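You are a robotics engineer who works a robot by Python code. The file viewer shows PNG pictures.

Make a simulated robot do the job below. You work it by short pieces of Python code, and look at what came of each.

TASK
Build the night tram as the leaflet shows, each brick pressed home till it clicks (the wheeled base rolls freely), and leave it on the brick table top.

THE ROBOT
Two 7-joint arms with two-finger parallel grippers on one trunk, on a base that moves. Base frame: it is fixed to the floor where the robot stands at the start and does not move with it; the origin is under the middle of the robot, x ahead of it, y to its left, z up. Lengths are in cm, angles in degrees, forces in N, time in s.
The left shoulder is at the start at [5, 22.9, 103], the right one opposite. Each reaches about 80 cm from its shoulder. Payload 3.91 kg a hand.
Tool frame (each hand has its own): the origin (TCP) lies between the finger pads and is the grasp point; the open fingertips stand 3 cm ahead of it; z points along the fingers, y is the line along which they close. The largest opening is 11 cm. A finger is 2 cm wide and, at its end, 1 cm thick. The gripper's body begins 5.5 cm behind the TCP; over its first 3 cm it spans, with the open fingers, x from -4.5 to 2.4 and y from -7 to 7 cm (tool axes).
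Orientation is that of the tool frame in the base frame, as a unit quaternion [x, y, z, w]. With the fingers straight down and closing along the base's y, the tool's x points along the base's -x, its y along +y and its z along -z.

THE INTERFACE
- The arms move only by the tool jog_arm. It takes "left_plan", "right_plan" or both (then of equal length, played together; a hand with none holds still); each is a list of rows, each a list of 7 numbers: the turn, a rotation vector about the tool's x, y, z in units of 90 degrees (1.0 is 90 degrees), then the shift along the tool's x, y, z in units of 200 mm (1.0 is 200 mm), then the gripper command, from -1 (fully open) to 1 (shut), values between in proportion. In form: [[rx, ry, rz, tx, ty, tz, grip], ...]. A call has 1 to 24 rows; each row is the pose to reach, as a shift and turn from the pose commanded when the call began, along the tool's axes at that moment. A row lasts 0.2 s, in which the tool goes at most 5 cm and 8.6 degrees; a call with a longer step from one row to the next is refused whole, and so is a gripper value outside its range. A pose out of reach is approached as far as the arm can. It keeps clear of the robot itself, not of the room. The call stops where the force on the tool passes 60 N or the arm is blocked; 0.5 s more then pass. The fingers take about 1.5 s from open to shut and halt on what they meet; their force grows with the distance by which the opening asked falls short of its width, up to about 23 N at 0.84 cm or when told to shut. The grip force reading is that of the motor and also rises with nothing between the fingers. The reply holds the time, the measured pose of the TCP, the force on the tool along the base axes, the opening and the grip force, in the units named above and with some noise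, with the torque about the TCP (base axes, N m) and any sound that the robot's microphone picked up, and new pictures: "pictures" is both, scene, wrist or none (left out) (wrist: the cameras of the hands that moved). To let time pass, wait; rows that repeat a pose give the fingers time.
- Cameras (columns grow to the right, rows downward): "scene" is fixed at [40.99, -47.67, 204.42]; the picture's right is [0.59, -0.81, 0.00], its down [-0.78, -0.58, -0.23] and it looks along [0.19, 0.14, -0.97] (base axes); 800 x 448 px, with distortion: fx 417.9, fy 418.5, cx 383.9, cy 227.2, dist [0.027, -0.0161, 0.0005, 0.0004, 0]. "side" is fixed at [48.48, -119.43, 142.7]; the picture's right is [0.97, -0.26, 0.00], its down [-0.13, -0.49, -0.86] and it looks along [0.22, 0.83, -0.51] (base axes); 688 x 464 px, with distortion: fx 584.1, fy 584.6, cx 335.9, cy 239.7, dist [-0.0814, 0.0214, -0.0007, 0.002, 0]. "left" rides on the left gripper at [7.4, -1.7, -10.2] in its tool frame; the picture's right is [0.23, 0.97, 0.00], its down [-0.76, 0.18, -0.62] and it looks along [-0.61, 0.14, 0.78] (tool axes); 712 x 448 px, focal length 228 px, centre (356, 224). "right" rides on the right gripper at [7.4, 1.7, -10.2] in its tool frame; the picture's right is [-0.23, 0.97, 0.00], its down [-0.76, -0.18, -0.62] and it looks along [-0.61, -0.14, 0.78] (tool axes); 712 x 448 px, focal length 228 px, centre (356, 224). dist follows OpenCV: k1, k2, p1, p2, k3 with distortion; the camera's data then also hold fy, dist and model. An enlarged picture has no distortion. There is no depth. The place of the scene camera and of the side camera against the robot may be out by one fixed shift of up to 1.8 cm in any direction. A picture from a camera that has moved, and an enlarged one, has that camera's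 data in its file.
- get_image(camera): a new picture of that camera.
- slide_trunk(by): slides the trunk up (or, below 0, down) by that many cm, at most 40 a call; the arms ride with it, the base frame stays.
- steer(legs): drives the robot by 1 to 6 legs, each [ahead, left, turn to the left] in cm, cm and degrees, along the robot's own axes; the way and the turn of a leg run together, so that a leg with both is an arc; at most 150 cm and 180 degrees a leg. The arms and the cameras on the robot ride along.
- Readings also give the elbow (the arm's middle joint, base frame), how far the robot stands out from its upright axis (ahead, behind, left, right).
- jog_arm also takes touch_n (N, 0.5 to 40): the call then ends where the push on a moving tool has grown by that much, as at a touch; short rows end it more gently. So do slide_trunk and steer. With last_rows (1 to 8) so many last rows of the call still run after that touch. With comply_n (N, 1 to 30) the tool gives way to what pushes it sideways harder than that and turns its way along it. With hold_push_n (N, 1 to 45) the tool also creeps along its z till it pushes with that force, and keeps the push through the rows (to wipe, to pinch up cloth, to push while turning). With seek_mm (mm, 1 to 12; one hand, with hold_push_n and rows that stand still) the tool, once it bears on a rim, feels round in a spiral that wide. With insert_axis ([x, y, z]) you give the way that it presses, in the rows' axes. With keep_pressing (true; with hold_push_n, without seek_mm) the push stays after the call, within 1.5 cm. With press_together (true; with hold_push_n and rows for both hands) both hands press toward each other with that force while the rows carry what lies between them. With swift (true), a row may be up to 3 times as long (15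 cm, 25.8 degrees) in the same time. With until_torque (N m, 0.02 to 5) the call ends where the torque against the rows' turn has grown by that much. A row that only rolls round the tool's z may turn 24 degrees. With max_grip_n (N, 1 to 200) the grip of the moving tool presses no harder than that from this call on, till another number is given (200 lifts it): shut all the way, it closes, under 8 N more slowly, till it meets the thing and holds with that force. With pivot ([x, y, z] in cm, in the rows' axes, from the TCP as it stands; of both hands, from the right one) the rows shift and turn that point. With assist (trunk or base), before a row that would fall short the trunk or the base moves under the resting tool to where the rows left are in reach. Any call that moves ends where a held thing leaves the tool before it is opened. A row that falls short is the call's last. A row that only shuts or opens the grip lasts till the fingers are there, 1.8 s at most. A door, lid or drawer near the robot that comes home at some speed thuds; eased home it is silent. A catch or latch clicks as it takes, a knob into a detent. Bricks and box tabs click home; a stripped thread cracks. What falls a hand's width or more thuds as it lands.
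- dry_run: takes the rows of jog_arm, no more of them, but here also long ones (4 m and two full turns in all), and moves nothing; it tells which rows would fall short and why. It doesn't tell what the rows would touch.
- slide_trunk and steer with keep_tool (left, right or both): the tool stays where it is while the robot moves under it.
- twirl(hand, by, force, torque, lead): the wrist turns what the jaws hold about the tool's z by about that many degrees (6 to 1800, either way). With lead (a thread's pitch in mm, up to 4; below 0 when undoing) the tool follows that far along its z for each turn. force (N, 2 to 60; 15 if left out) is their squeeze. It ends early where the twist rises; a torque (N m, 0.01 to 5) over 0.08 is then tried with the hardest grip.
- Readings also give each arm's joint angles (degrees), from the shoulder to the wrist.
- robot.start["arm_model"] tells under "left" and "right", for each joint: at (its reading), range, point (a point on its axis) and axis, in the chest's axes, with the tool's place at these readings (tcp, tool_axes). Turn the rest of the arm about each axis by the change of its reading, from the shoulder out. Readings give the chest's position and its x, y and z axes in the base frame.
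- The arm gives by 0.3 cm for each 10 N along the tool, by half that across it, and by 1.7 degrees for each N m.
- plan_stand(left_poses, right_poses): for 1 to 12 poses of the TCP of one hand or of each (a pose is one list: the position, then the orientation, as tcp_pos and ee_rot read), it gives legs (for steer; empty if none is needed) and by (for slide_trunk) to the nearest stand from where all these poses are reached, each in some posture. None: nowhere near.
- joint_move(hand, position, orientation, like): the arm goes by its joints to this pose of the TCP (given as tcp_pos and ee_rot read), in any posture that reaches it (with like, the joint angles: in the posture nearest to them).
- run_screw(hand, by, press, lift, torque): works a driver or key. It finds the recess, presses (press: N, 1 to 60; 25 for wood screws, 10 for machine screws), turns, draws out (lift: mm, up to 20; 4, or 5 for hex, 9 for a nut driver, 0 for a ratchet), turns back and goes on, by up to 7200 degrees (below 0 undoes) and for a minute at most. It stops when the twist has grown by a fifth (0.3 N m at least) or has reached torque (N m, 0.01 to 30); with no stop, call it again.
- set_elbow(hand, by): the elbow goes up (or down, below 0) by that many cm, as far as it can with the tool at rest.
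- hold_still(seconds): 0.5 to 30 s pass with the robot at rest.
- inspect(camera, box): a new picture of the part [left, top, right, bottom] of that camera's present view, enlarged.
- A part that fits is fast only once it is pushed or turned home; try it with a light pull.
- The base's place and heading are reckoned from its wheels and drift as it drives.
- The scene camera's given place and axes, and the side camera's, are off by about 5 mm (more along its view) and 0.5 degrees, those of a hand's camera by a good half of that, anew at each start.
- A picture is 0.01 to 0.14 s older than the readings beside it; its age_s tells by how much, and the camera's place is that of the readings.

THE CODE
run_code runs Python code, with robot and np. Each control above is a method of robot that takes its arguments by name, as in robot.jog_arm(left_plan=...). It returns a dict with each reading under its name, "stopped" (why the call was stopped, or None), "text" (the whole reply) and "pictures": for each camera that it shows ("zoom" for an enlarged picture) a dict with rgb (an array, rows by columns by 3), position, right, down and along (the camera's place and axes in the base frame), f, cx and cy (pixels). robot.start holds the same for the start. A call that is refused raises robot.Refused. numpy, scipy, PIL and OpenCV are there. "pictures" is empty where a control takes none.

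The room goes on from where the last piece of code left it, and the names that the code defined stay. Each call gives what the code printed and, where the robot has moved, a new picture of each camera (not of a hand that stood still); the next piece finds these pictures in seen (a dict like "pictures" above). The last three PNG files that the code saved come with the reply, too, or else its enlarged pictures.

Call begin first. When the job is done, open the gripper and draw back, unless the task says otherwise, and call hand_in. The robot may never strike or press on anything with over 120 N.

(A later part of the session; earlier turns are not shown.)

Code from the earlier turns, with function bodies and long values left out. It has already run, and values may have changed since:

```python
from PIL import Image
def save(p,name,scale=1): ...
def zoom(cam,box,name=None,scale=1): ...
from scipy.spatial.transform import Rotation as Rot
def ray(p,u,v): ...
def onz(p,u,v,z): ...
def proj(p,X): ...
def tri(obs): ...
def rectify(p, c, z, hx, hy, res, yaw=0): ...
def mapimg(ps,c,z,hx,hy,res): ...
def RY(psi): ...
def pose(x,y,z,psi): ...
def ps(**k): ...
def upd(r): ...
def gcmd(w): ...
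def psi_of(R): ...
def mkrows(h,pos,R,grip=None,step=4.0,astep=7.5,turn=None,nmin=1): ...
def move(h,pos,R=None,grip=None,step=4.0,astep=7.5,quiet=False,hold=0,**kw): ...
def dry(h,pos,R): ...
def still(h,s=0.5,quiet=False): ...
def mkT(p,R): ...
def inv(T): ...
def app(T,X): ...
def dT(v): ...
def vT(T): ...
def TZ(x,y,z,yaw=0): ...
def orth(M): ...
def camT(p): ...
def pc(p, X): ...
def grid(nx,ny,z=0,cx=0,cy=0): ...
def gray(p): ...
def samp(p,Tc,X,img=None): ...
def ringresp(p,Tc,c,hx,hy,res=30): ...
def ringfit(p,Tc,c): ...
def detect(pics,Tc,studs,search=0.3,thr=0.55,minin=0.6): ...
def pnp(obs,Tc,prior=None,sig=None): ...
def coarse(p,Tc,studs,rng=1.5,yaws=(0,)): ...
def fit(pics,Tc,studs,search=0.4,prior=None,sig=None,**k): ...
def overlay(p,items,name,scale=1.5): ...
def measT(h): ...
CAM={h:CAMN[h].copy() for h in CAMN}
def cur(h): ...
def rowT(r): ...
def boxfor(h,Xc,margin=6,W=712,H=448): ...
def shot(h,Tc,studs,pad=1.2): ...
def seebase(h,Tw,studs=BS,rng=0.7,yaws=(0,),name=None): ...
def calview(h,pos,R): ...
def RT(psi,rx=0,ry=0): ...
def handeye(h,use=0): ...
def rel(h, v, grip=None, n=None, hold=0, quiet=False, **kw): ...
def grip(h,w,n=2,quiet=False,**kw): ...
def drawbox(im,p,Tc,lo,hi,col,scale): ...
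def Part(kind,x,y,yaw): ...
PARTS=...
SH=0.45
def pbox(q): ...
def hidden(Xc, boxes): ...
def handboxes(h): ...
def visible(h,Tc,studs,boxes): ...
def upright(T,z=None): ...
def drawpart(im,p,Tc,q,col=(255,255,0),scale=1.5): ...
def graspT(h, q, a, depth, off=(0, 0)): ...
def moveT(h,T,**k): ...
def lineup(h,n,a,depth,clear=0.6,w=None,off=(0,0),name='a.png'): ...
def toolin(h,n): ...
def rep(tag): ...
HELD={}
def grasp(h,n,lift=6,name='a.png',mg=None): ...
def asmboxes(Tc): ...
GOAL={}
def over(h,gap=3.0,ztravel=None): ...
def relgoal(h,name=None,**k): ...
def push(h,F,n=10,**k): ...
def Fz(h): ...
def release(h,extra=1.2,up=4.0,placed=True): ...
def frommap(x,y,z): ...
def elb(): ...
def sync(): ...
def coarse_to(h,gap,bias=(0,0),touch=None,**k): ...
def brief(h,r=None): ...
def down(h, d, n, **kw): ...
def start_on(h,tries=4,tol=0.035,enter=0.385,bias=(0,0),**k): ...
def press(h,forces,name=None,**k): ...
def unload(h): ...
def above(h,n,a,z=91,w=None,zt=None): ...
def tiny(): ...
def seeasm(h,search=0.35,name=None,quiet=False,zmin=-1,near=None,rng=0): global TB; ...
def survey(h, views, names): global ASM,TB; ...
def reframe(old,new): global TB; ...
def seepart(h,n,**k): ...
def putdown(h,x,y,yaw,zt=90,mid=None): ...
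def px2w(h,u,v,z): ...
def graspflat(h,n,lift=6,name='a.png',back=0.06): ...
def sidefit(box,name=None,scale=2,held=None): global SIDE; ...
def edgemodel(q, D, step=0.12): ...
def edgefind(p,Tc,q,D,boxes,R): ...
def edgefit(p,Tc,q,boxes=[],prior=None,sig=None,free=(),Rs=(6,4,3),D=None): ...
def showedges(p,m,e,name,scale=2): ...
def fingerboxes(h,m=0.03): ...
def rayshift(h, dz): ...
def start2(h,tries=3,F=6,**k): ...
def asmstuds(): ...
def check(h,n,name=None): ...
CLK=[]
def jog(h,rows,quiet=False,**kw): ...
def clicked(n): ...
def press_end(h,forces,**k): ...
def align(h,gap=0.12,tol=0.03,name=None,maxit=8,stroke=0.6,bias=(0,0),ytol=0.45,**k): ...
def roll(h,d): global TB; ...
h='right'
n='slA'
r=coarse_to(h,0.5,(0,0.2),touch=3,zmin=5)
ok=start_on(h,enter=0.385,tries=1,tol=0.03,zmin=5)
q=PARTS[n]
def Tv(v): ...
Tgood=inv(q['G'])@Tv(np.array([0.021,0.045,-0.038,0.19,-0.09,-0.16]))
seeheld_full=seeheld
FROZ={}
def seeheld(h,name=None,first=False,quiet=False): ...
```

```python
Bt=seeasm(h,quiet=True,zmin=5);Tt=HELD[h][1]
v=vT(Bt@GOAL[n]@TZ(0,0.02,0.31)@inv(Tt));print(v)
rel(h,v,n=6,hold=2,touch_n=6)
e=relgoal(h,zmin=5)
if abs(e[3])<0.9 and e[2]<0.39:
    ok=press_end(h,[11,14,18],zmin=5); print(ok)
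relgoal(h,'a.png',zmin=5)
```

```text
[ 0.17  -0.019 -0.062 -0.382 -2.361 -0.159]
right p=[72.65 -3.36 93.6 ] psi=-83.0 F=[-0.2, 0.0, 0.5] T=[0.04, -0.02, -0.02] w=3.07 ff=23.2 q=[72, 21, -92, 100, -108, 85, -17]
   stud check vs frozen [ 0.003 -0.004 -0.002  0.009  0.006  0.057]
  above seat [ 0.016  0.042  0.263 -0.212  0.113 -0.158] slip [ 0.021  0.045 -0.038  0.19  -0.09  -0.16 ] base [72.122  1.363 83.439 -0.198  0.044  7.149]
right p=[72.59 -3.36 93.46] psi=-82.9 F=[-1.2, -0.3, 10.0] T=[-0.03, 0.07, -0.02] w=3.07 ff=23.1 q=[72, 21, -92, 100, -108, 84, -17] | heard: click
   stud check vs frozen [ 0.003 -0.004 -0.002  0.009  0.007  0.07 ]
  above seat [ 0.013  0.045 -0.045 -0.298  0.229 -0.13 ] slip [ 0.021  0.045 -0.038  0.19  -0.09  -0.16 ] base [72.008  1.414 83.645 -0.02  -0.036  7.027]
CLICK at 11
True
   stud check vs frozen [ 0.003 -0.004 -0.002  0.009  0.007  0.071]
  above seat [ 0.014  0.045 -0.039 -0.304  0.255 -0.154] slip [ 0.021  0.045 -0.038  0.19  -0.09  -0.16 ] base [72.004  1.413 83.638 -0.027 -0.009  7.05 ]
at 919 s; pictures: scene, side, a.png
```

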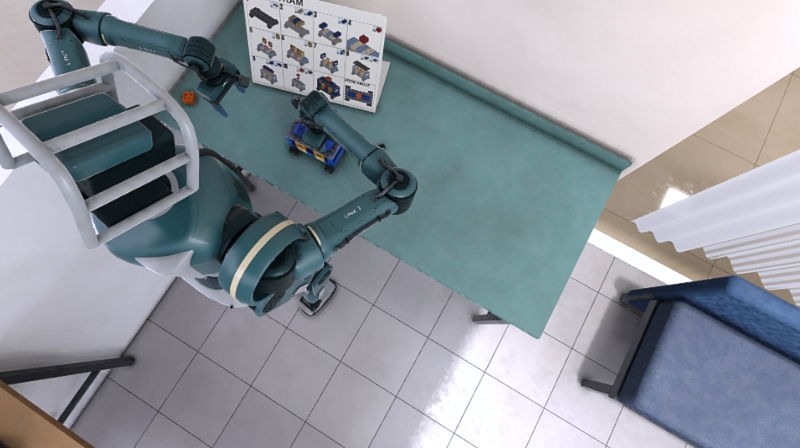

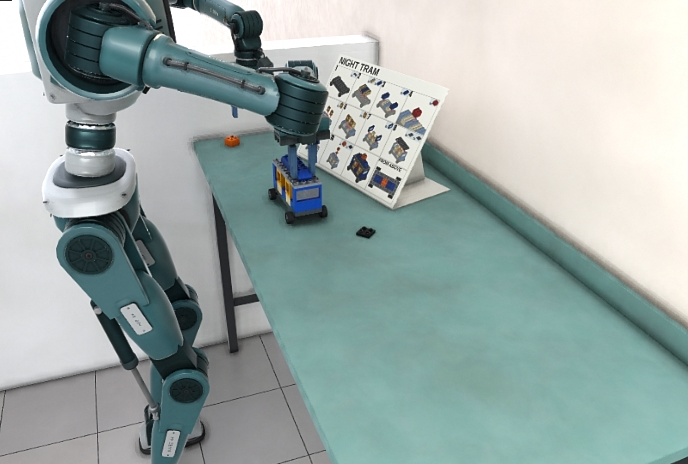

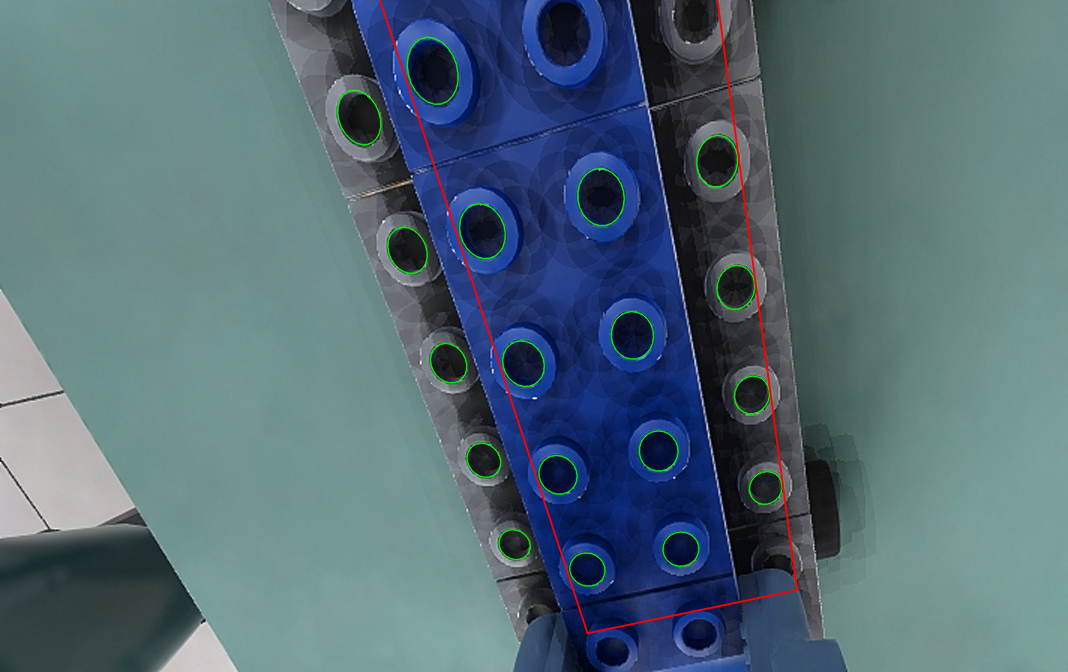

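```python
release(h,extra=1.2,up=4); check(h,n,'b.png'); zoom('side',[265,130,350,225],'c.png')
n='black'
move(h,[72.7,-3.4,99.5],-83,quiet=True)
move(h,[80,-18,99.5],-120,quiet=True,step=3,astep=6)
above(h,n,-180,z=90,zt=99.5,w=4.8)
lineup(h,n,-180,0.5,clear=0.9,w=4.8,name='a.png')
```

```text
unloaded F [-0.8, 0.1, 1.8]
right p=[72.61 -3.48 97.31] psi=-83.0 F=[0.0, -0.2, 0.5] T=[0.0, 0.0, 0.03] w=4.46 ff=0.1 q=[76, 22, -89, 103, -104, 88, -16]
asm 26 / 27 e 0.0104 0.0296 world [72.184  1.451 83.474 -0.045  0.005  6.939] moved [ 0.183  0.015 -0.164 -0.111]
  seat of slA [-0.001  0.017  0.    -0.001 -0.002 -0.119] 2
right p=[ 83.93 -14.26  90.01] psi=-134.7 F=[0.2, 0.0, -0.6] T=[0.0, 0.03, 0.0] w=4.75 ff=0.2 q=[69, 28, -86, 78, -107, 80, 6]
black n 4 / 4 e 0.0015 world [ 83.986 -14.456  80.892  -0.012  -0.003  45.033]
  err [-0.051 -0.173  0.028 -0.026 -0.011  0.09 ]
  err [ 0.012 -0.033  0.063 -0.016 -0.037  0.092]
  err [-0.019 -0.006 -0.073 -0.    -0.    -0.479]
right p=[ 83.86 -14.36  84.84] psi=-134.6 F=[-0.4, 0.6, -0.4] T=[0.03, 0.0, 0.01] w=4.75 ff=0.0 q=[65, 25, -88, 72, -109, 74, 3]
at 932 s; pictures: scene, right, side, b.png, c.png, a.png
```

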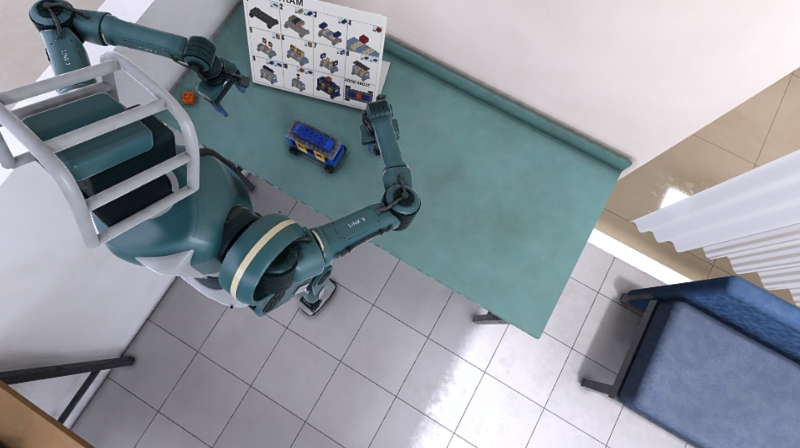

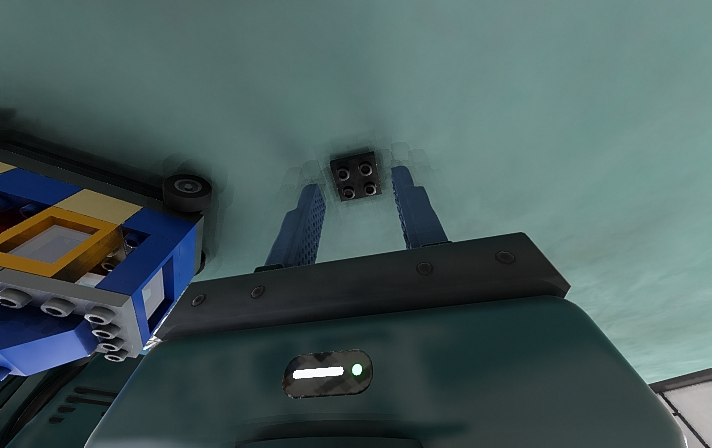

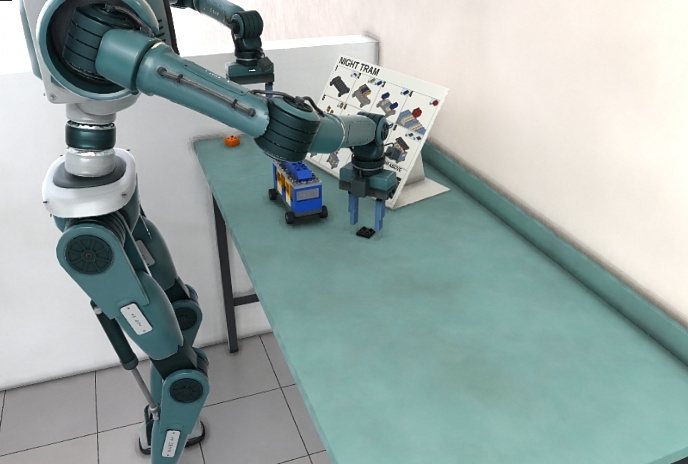

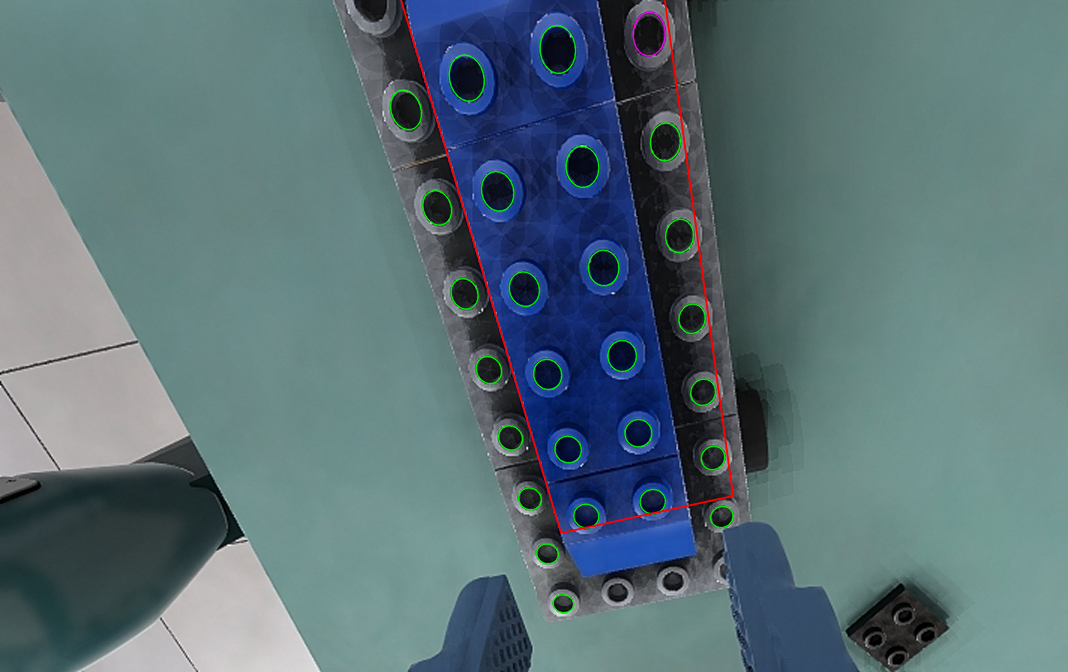

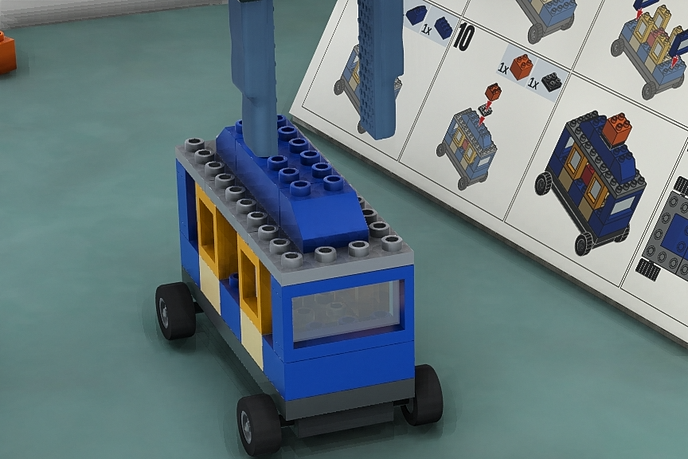

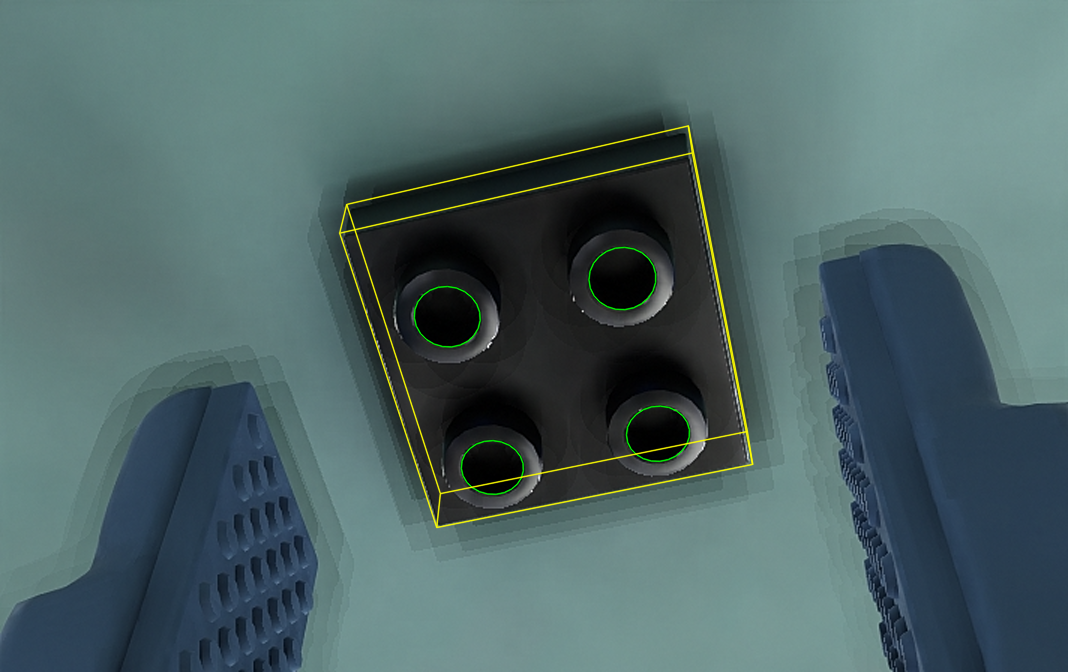

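```python
graspflat(h,n,lift=6,name='b.png',back=0.04)
GOAL[n]=TZ(0,0,8.96,90)
over(h,2.0,ztravel=100)
seeheld(h,'c.png'); seeasm(h,search=0.55,zmin=5,name='a.png')
```

```text
right p=[ 83.76 -14.34  82.98] psi=-134.6 F=[-0.7, -0.1, 0.8] T=[-0.01, 0.05, -0.01] w=4.75 ff=0.1 q=[63, 24, -89, 69, -110, 72, 3] | stopped in row 13 (right hand): touch
  at touch [ 0.092 -0.122  0.109  0.012  0.168 -0.001] table at tool z 3.131486027573337
  before closing [ 0.079 -0.1    0.102 -0.01   0.174  0.018]
right p=[ 83.78 -14.34  82.99] psi=-134.7 F=[0.7, 0.3, 0.2] T=[-0.02, -0.02, 0.01] w=3.08 ff=23.3 q=[63, 24, -89, 69, -110, 72, 3]
right p=[ 83.75 -14.36  89.15] psi=-134.7 F=[-0.7, 0.1, 0.3] T=[-0.01, -0.01, -0.01] w=3.08 ff=23.3 q=[68, 28, -87, 77, -108, 79, 6]
held black 318 med px 0.48 dev from plan (part frame) [ 0.044  0.015  0.039  0.153  0.145 -0.167]
right p=[72.18  1.37 96.88] psi=-83.0 F=[-0.5, 0.1, 0.5] T=[-0.02, 0.0, 0.02] w=3.08 ff=22.8 q=[75, 13, -90, 96, -105, 89, -13]
held black 304 med px 0.46 dev from plan (part frame) [ 0.046  0.017  0.044 -0.054  0.336 -0.062]
asm 20 / 20 e 0.0114 0.0219 world [72.069  1.435 83.497  0.137 -0.089  7.018] moved [-0.116 -0.002  0.023  0.079]
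at 944 s; pictures: scene, right, side, b.png, c.png, a.png
```

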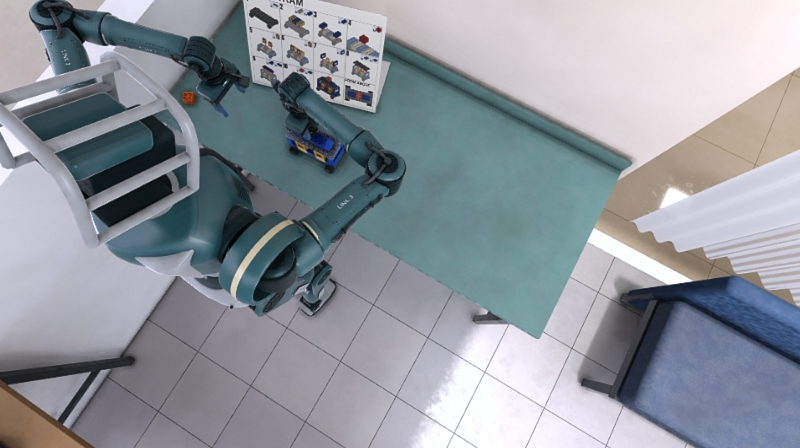

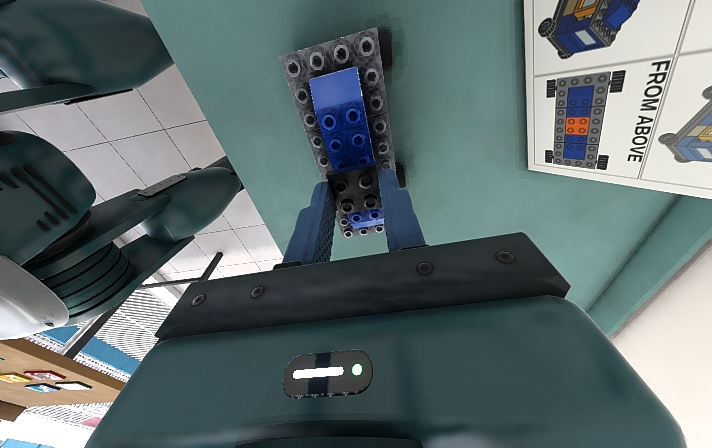

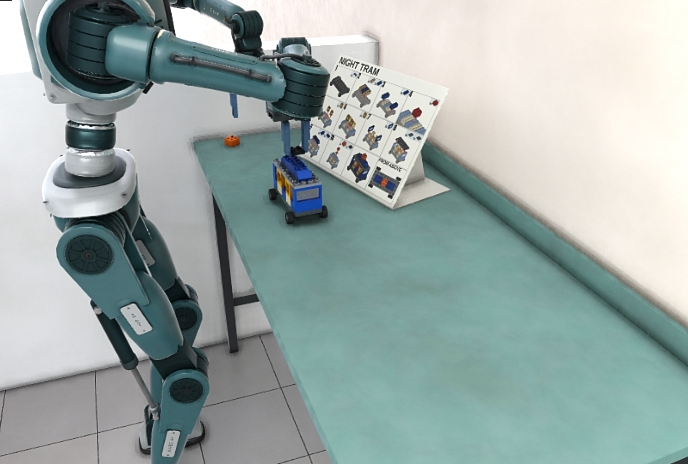

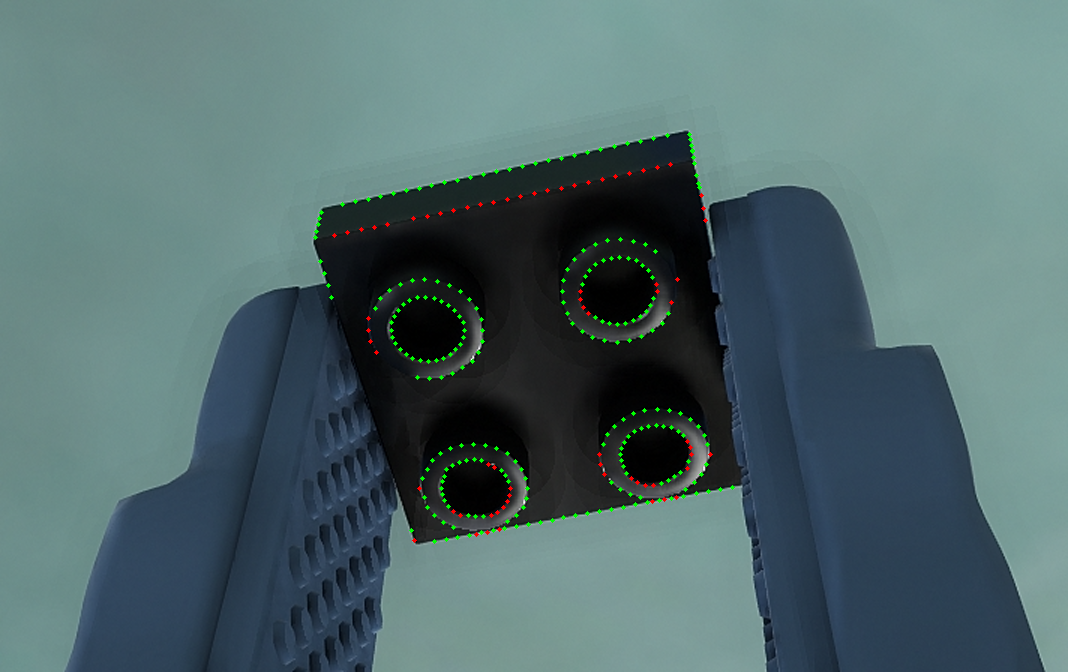

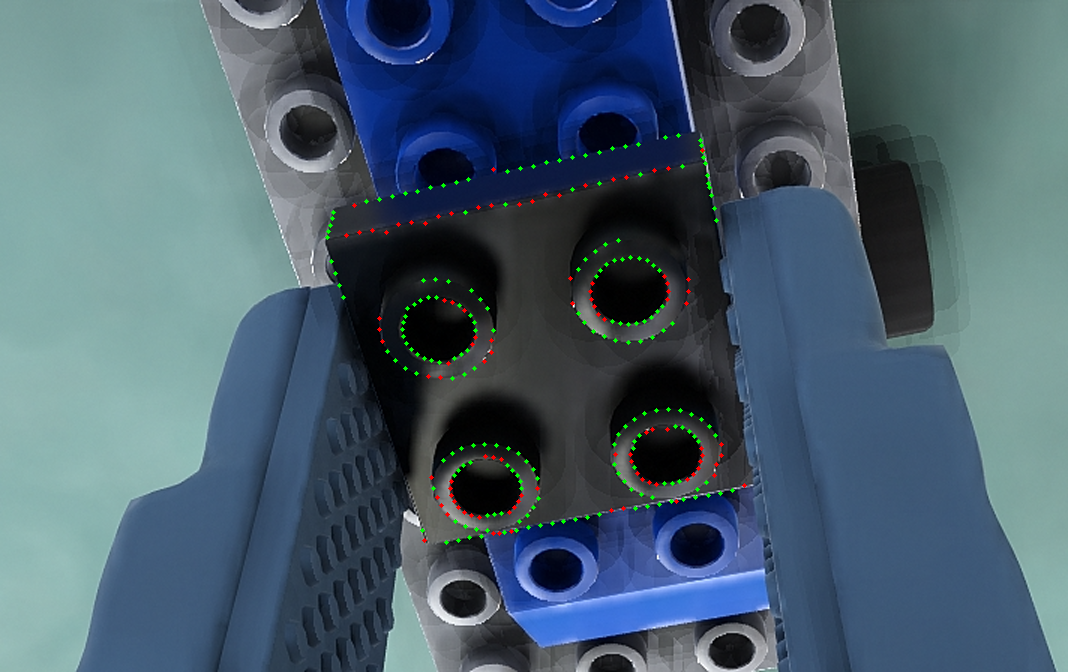

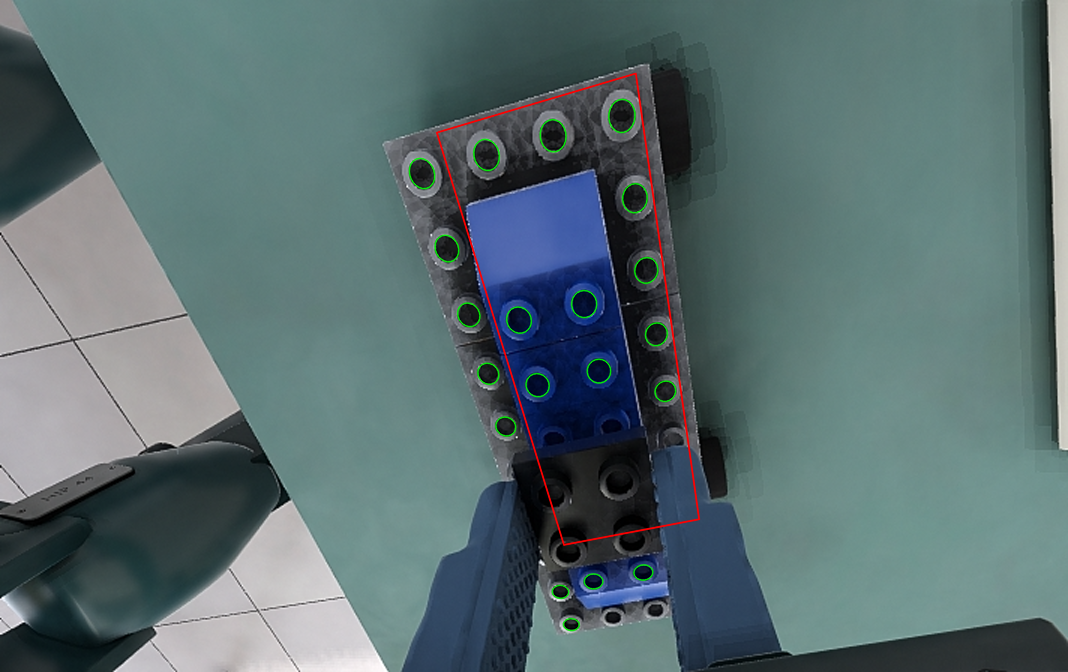

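```python
q=PARTS[n]
FROZ[n]=inv(q['G'])@Tv(np.array([0.045,0.016,0.041,0.07,0.2,-0.12]));HELD[h]=(n,FROZ[n])
r=coarse_to(h,0.5,(0,0),touch=3,zmin=5); print(r['stopped']); relgoal(h,'a.png',zmin=5)
ok=start_on(h,enter=0.385,tries=1,tol=0.03,zmin=5); print('entered',ok)
relgoal(h,'a.png',zmin=5);zoom('side',[270,140,325,195],'c.png')
```

```text
None
   stud check vs frozen [-0.001  0.001  0.002 -0.003  0.074 -0.05 ]
  above seat [ 0.041 -0.059  0.911  0.024  0.135 -0.092] slip [ 0.045  0.016  0.041  0.07   0.2   -0.12 ] base [72.044  1.419 83.545  0.247 -0.139  7.089]
  bottom xy [ 0.042 -0.062] gap 0.465 ang [ 0.1   0.1  -0.09]
  bottom xy [-0.029  0.048] gap 0.113 ang [-0.26 -0.12  0.4 ]
  bottom xy [ 0.07  -0.002] gap 0.160 ang [-0.33 -0.12  0.4 ]
  bottom xy [-0.069  0.02 ] gap 0.152 ang [-0.35 -0.13  0.39]
  bottom xy [ 0.039 -0.015] gap 0.127 ang [-0.29 -0.14  0.39]
  bottom xy [0.012 0.042] gap 0.048 ang [-0.33 -0.12  0.39]
  bottom xy [ 0.115 -0.008] gap 0.115 ang [-0.31 -0.11  0.4 ]
  bottom xy [-0.028  0.04 ] gap 0.230 ang [-0.33 -0.11  0.38]
right p=[72.05  1.26 94.76] psi=-82.6 F=[0.0, 0.3, 0.5] T=[0.01, -0.01, -0.02] w=3.08 ff=23.0 q=[73, 13, -91, 96, -107, 86, -14] | stopped in row 10 (right hand): touch
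   stud check vs frozen [-0.002  0.001  0.002 -0.009  0.081 -0.053]
  above seat [-0.029 -0.002  0.273 -0.323 -0.149  0.17 ] slip [ 0.045  0.016  0.041  0.07   0.2   -0.12 ] base [72.057  1.37  83.418  0.115 -0.115  7.09 ]
entered True
   stud check vs frozen [-0.002  0.001  0.002 -0.011  0.082 -0.055]
  above seat [-0.029 -0.002  0.273 -0.322 -0.148  0.169] slip [ 0.045  0.016  0.041  0.07   0.2   -0.12 ] base [72.057  1.37  83.419  0.115 -0.117  7.091]
at 962 s; pictures: scene, right, side, a.png, c.png
```

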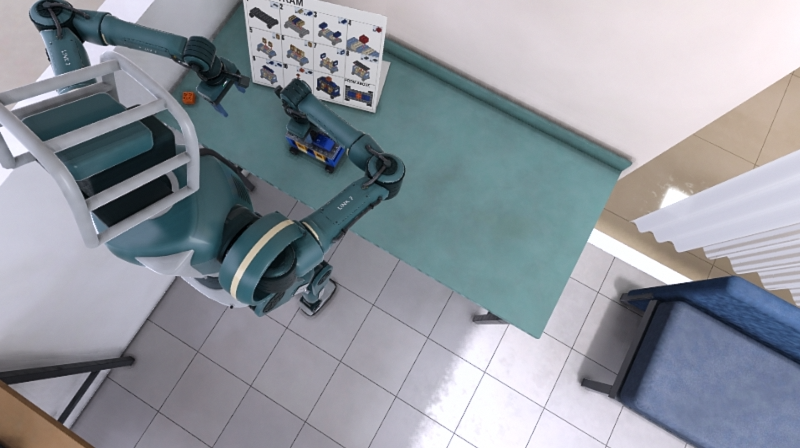

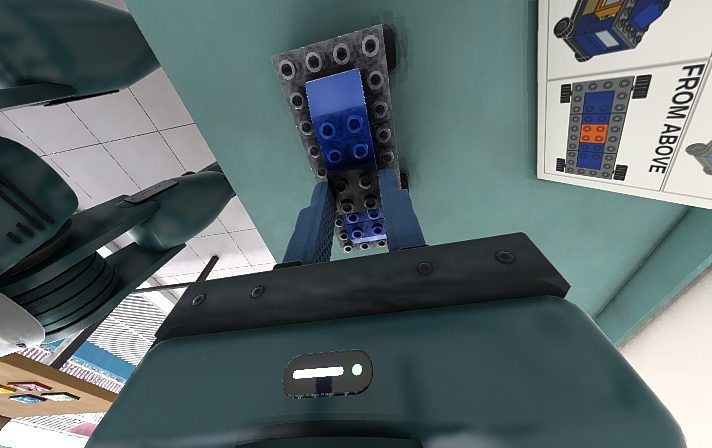

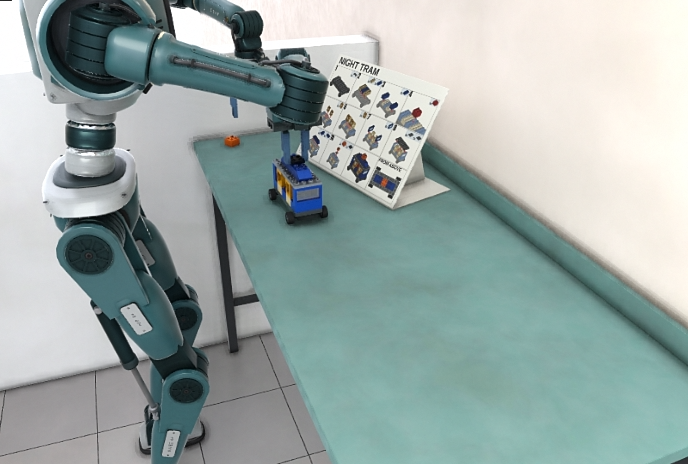

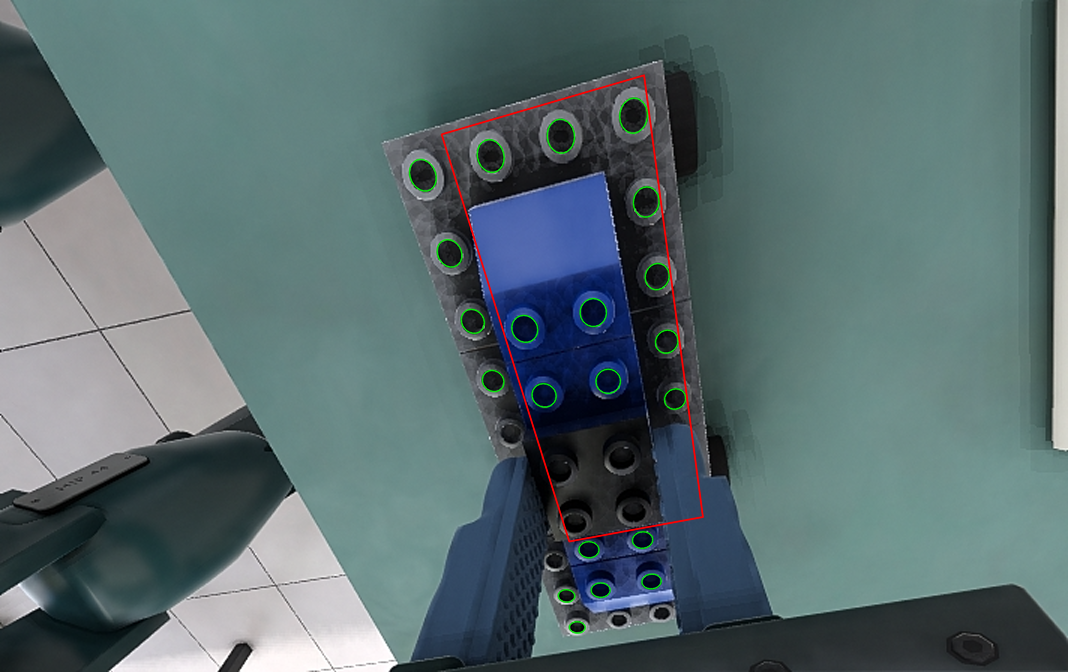

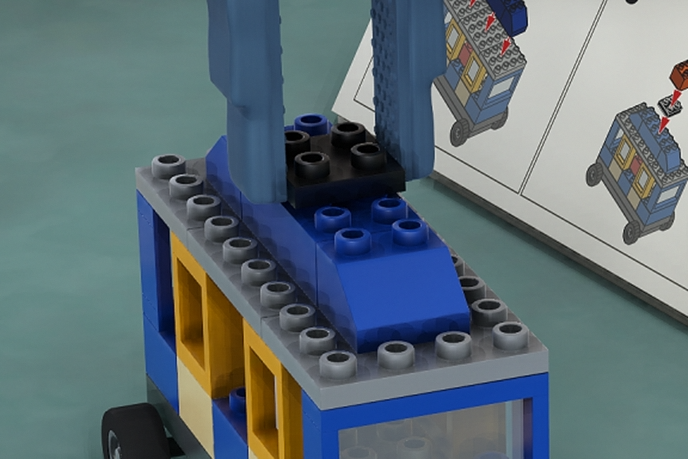

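```python
ok=press_end(h,[11,14,18],zmin=5); print(ok)
if ok:
    release(h,extra=1.2,up=4); check(h,n,'a.png'); zoom('side',[270,140,325,195],'b.png')
```

```text
right p=[72.22  1.4  94.69] psi=-82.5 F=[-2.3, 0.1, 10.2] T=[0.01, 0.07, -0.07] w=3.08 ff=22.6 q=[73, 13, -91, 96, -107, 86, -14]
   stud check vs frozen [-0.002  0.002  0.002 -0.006  0.081 -0.047]
  above seat [-0.027 -0.008  0.131 -0.411 -0.325  0.215] slip [ 0.045  0.016  0.041  0.07   0.2   -0.12 ] base [72.193  1.492 83.49   0.013  0.042  7.206]
right p=[72.05  1.41 94.51] psi=-82.6 F=[-2.1, 0.2, 12.5] T=[-0.02, 0.08, -0.03] w=3.08 ff=23.0 q=[73, 13, -91, 95, -107, 86, -14]
   stud check vs frozen [-0.002  0.002  0.002 -0.005  0.08  -0.048]
  above seat [-0.028 -0.007 -0.008 -0.377 -0.208  0.192] slip [ 0.045  0.016  0.041  0.07   0.2   -0.12 ] base [72.027  1.522 83.449  0.133  0.016  7.068]
right p=[72.05  1.44 94.5 ] psi=-82.5 F=[-2.0, -0.4, 18.3] T=[-0.16, 0.16, -0.03] w=3.08 ff=22.8 q=[73, 13, -91, 95, -107, 86, -14]
   stud check vs frozen [-0.002  0.002  0.003  0.     0.102 -0.061]
  above seat [-0.029 -0.006 -0.021 -0.34  -0.167  0.231] slip [ 0.045  0.016  0.041  0.07   0.2   -0.12 ] base [72.05   1.545 83.452  0.095 -0.1    7.191]
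False
at 967 s; pictures: scene, side, 1540_zoom.png, 1542_zoom.png, 1543_zoom.png
```

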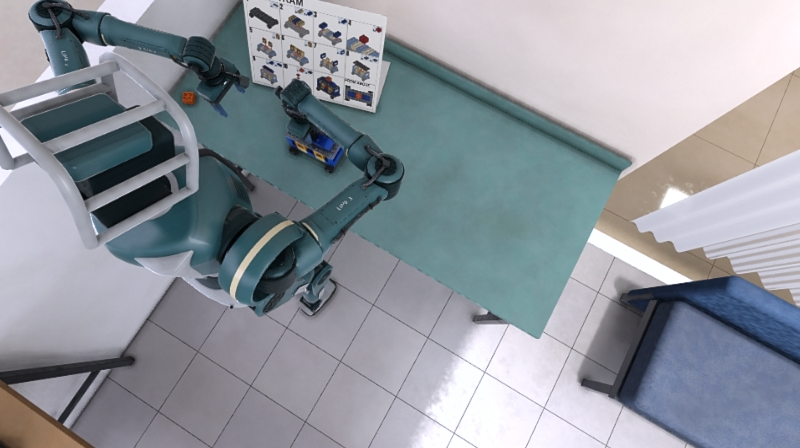

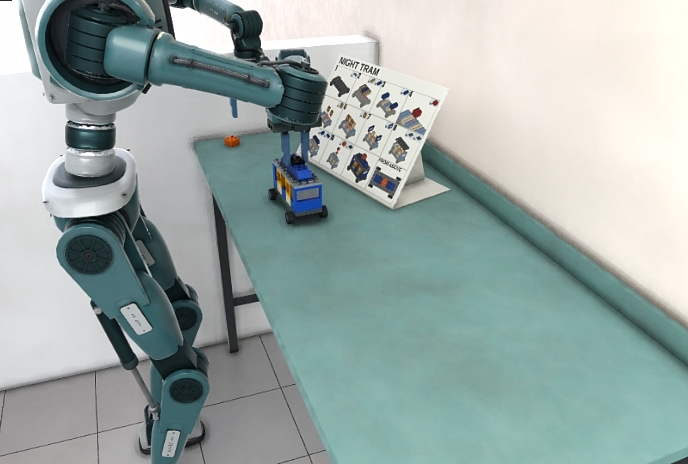

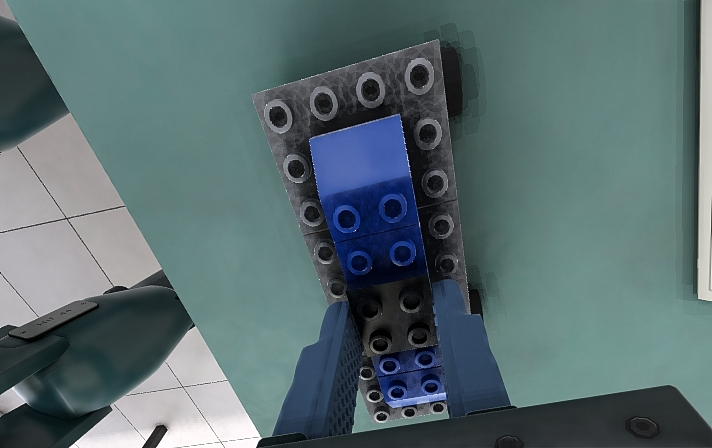

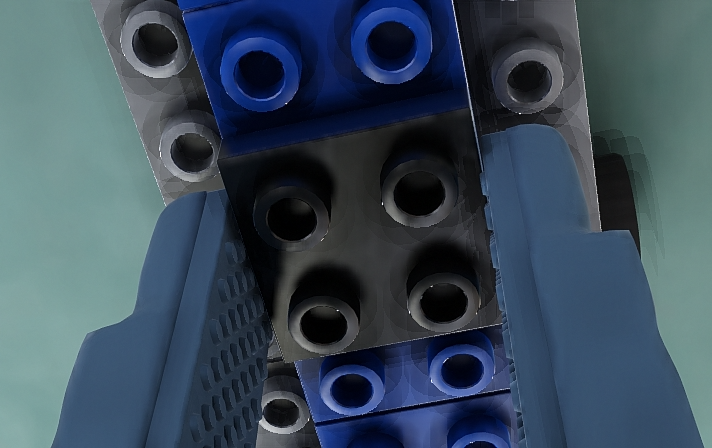

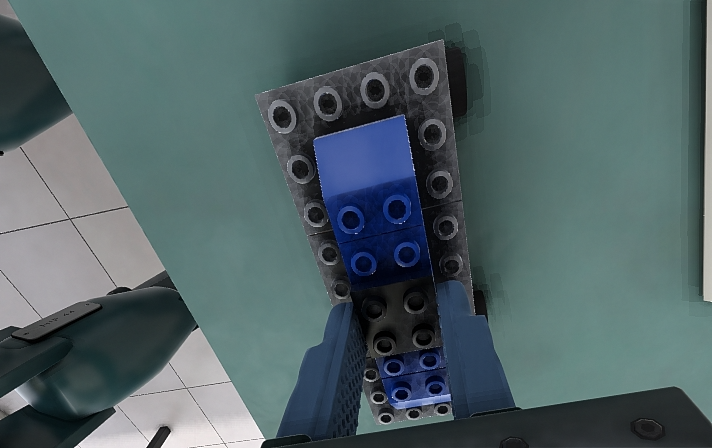

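```python
print(CLK[-3:])
r=robot.hold_still(seconds=0.5);print(r['text'])
zoom('side',[280,145,312,177],'b.png')
```

```text
[(848.4, 'blueD', ['heard: click']), (883.0, 'slB', ['heard: click']), (919.2, 'slA', ['heard: click'])]
time: 967.3
left_tcp_pos: [65.68, 23.93, 99.06]
left_ee_rot: [0.739, -0.673, 0.0, 0.001]
left_contact_force: [0.3, -0.2, 0.2]
left_mean force: [-0.06, -0.22, 0.0]
left_wrist_torque: [-0.02, 0.01, -0.02]
left_grip_width: 7.59
left_finger_force: 0.1
left_joint angles: [86.2, 65.9, -101.0, 130.1, -100.5, 80.0, -19.6]
left_elbow: [51.77, 49.78, 123.8]
right_tcp_pos: [72.05, 1.45, 94.49]
right_ee_rot: [0.659, 0.752, 0.005, -0.001]
right_contact_force: [-2.5, -0.1, 18.7]
right_mean force: [-2.34, -0.42, 18.48]
right_wrist_torque: [-0.12, 0.19, -0.05]
right_grip_width: 3.08
right_finger_force: 23.1
right_joint angles: [72.9, 12.7, -91.4, 95.2, -107.3, 86.0, -14.2]
right_elbow: [66.57, -28.2, 115.72]
trunk travel left (down, up): [-47.0, 3.3]
robot x, y, heading: [32.55, -0.7, -0.0]
stands out: [45.6, 29.5, 56.6, 32.8]
chest position: [32.2, -0.42, 124.94]
chest axes: [[1.0, 0.0009, 0.0014], [-0.0009, 1.0, 0.0001], [-0.0014, -0.0001, 1.0]]
heard: click
at 967 s; pictures: scene, side, b.png
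```

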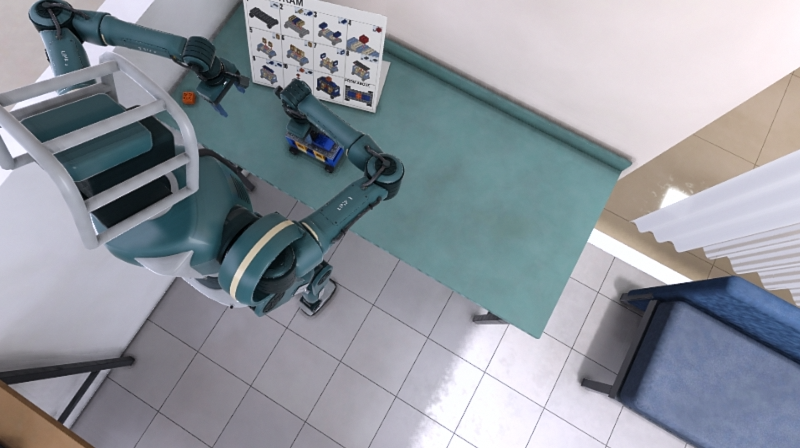

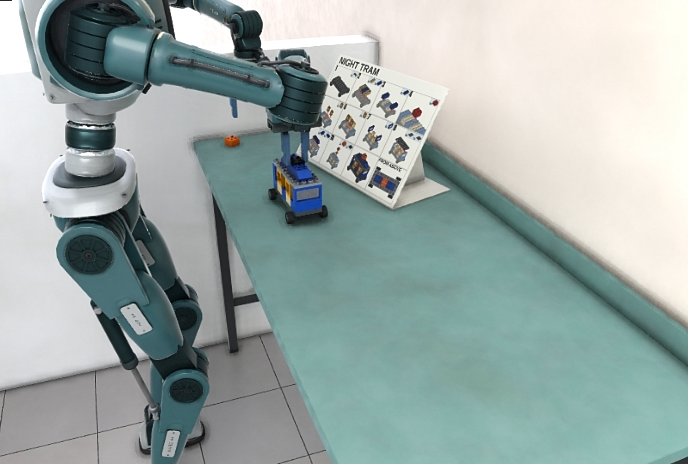

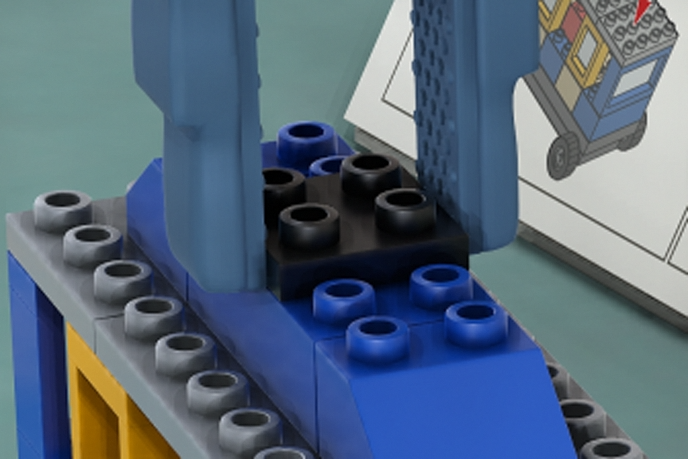

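```python
CLK.append((967.3,'black',['heard: click']))
upd(r)
release(h,extra=1.2,up=4); check(h,n,'a.png'); zoom('side',[270,140,325,195],'b.png')
move(h,[72.1,1.4,100.5],-83,quiet=True)
move(h,[70,-30,100.5],-90,quiet=True,step=3,astep=6)
print(elb(), vT(PARTS['orange']['T']))
```

```text
unloaded F [0.7, 0.6, 2.5]
right p=[72.08  1.17 98.44] psi=-82.5 F=[-0.2, -0.2, 0.2] T=[0.02, 0.0, 0.01] w=4.41 ff=0.0 q=[76, 13, -88, 98, -104, 90, -13]
asm 30 / 30 e 0.0095 0.0229 world [72.117  1.226 83.524  0.113  0.042  7.197] moved [ 0.027 -0.325  0.072  0.006]
  seat of black [-0.009 -0.011  0.002  0.122 -0.006  0.157] 4
(19.5, array([ 51.77,  49.78, 123.8 ])) [61.722 46.598 82.27   0.     0.    35.698]
at 974 s; pictures: scene, right, side, a.png, b.png
```

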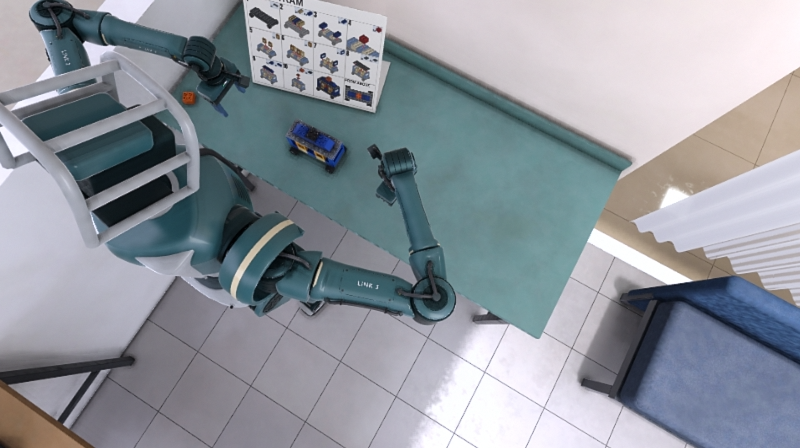

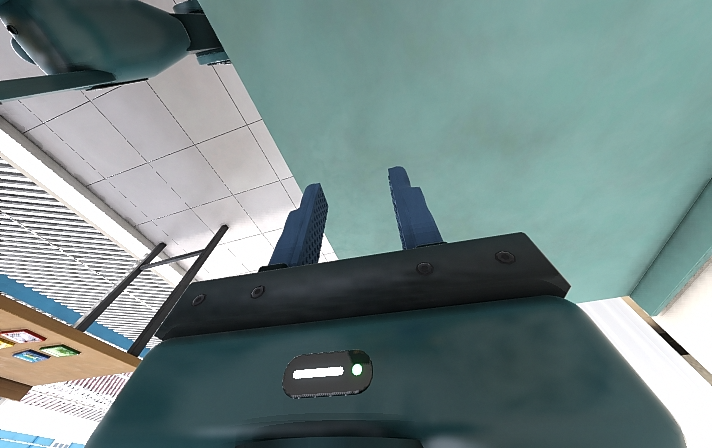

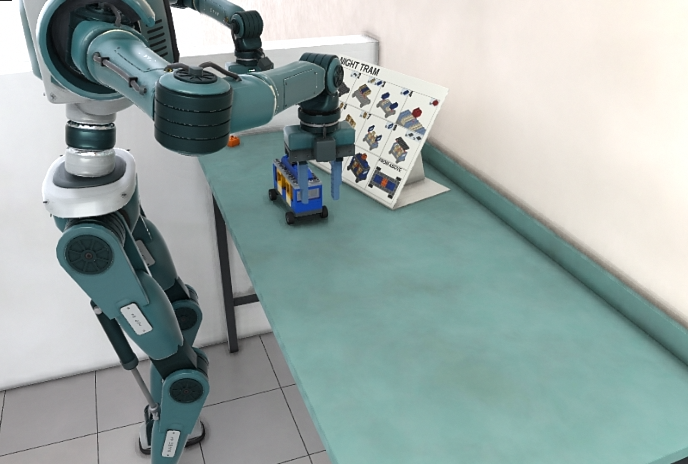

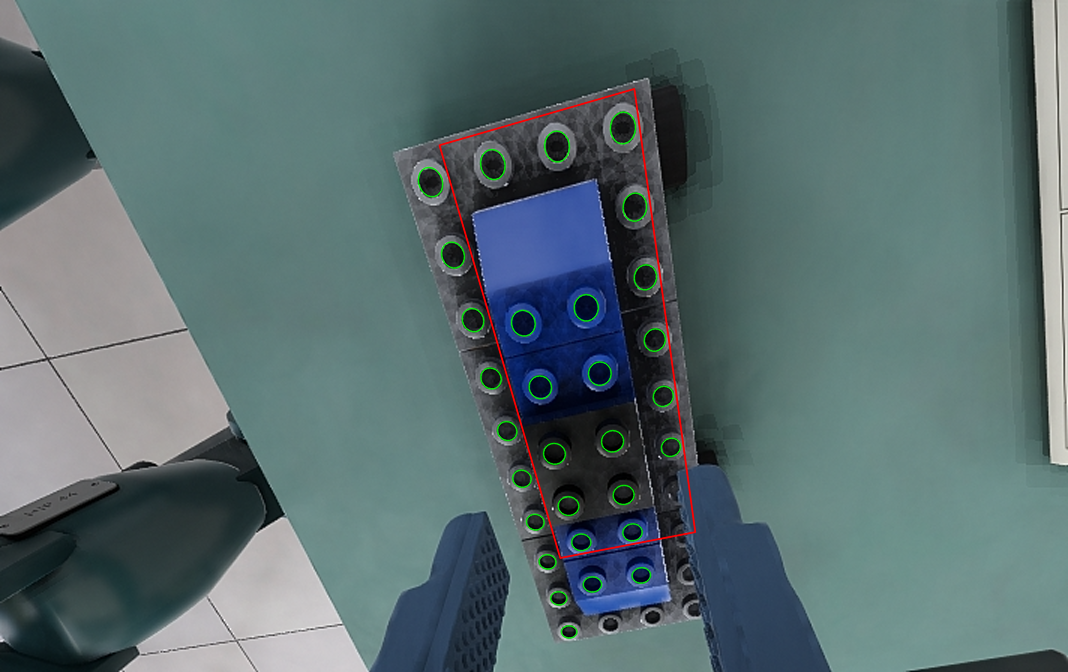

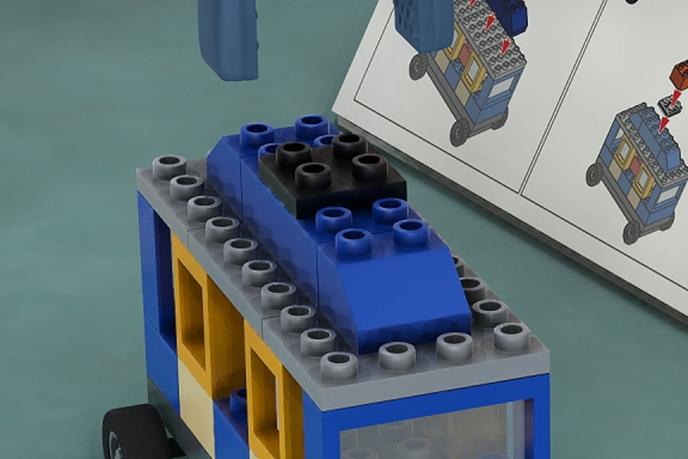

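```python
h='left';n='orange'
r=move(h,[62,36,97],95,grip=gcmd(4.8),step=2.5,astep=6);print(elb())
p=robot.get_image(camera='left')['pictures']['left']
Image.fromarray(p['rgb']).resize((1424,896),Image.LANCZOS).save('a.png')
zoom('scene',[120,20,260,140],'b.png')
zoom('side',[170,30,330,190],'c.png')
```

```text
left p=[61.82 35.95 97.06] psi=95.4 F=[-0.1, 0.2, -0.5] T=[0.01, 0.0, -0.03] w=4.79 ff=0.2 q=[82, 91, -102, 130, -103, 75, -44]
(19.6, array([ 38.94,  53.61, 124.11]))
at 976 s; pictures: scene, left, side, a.png, b.png, c.png
```

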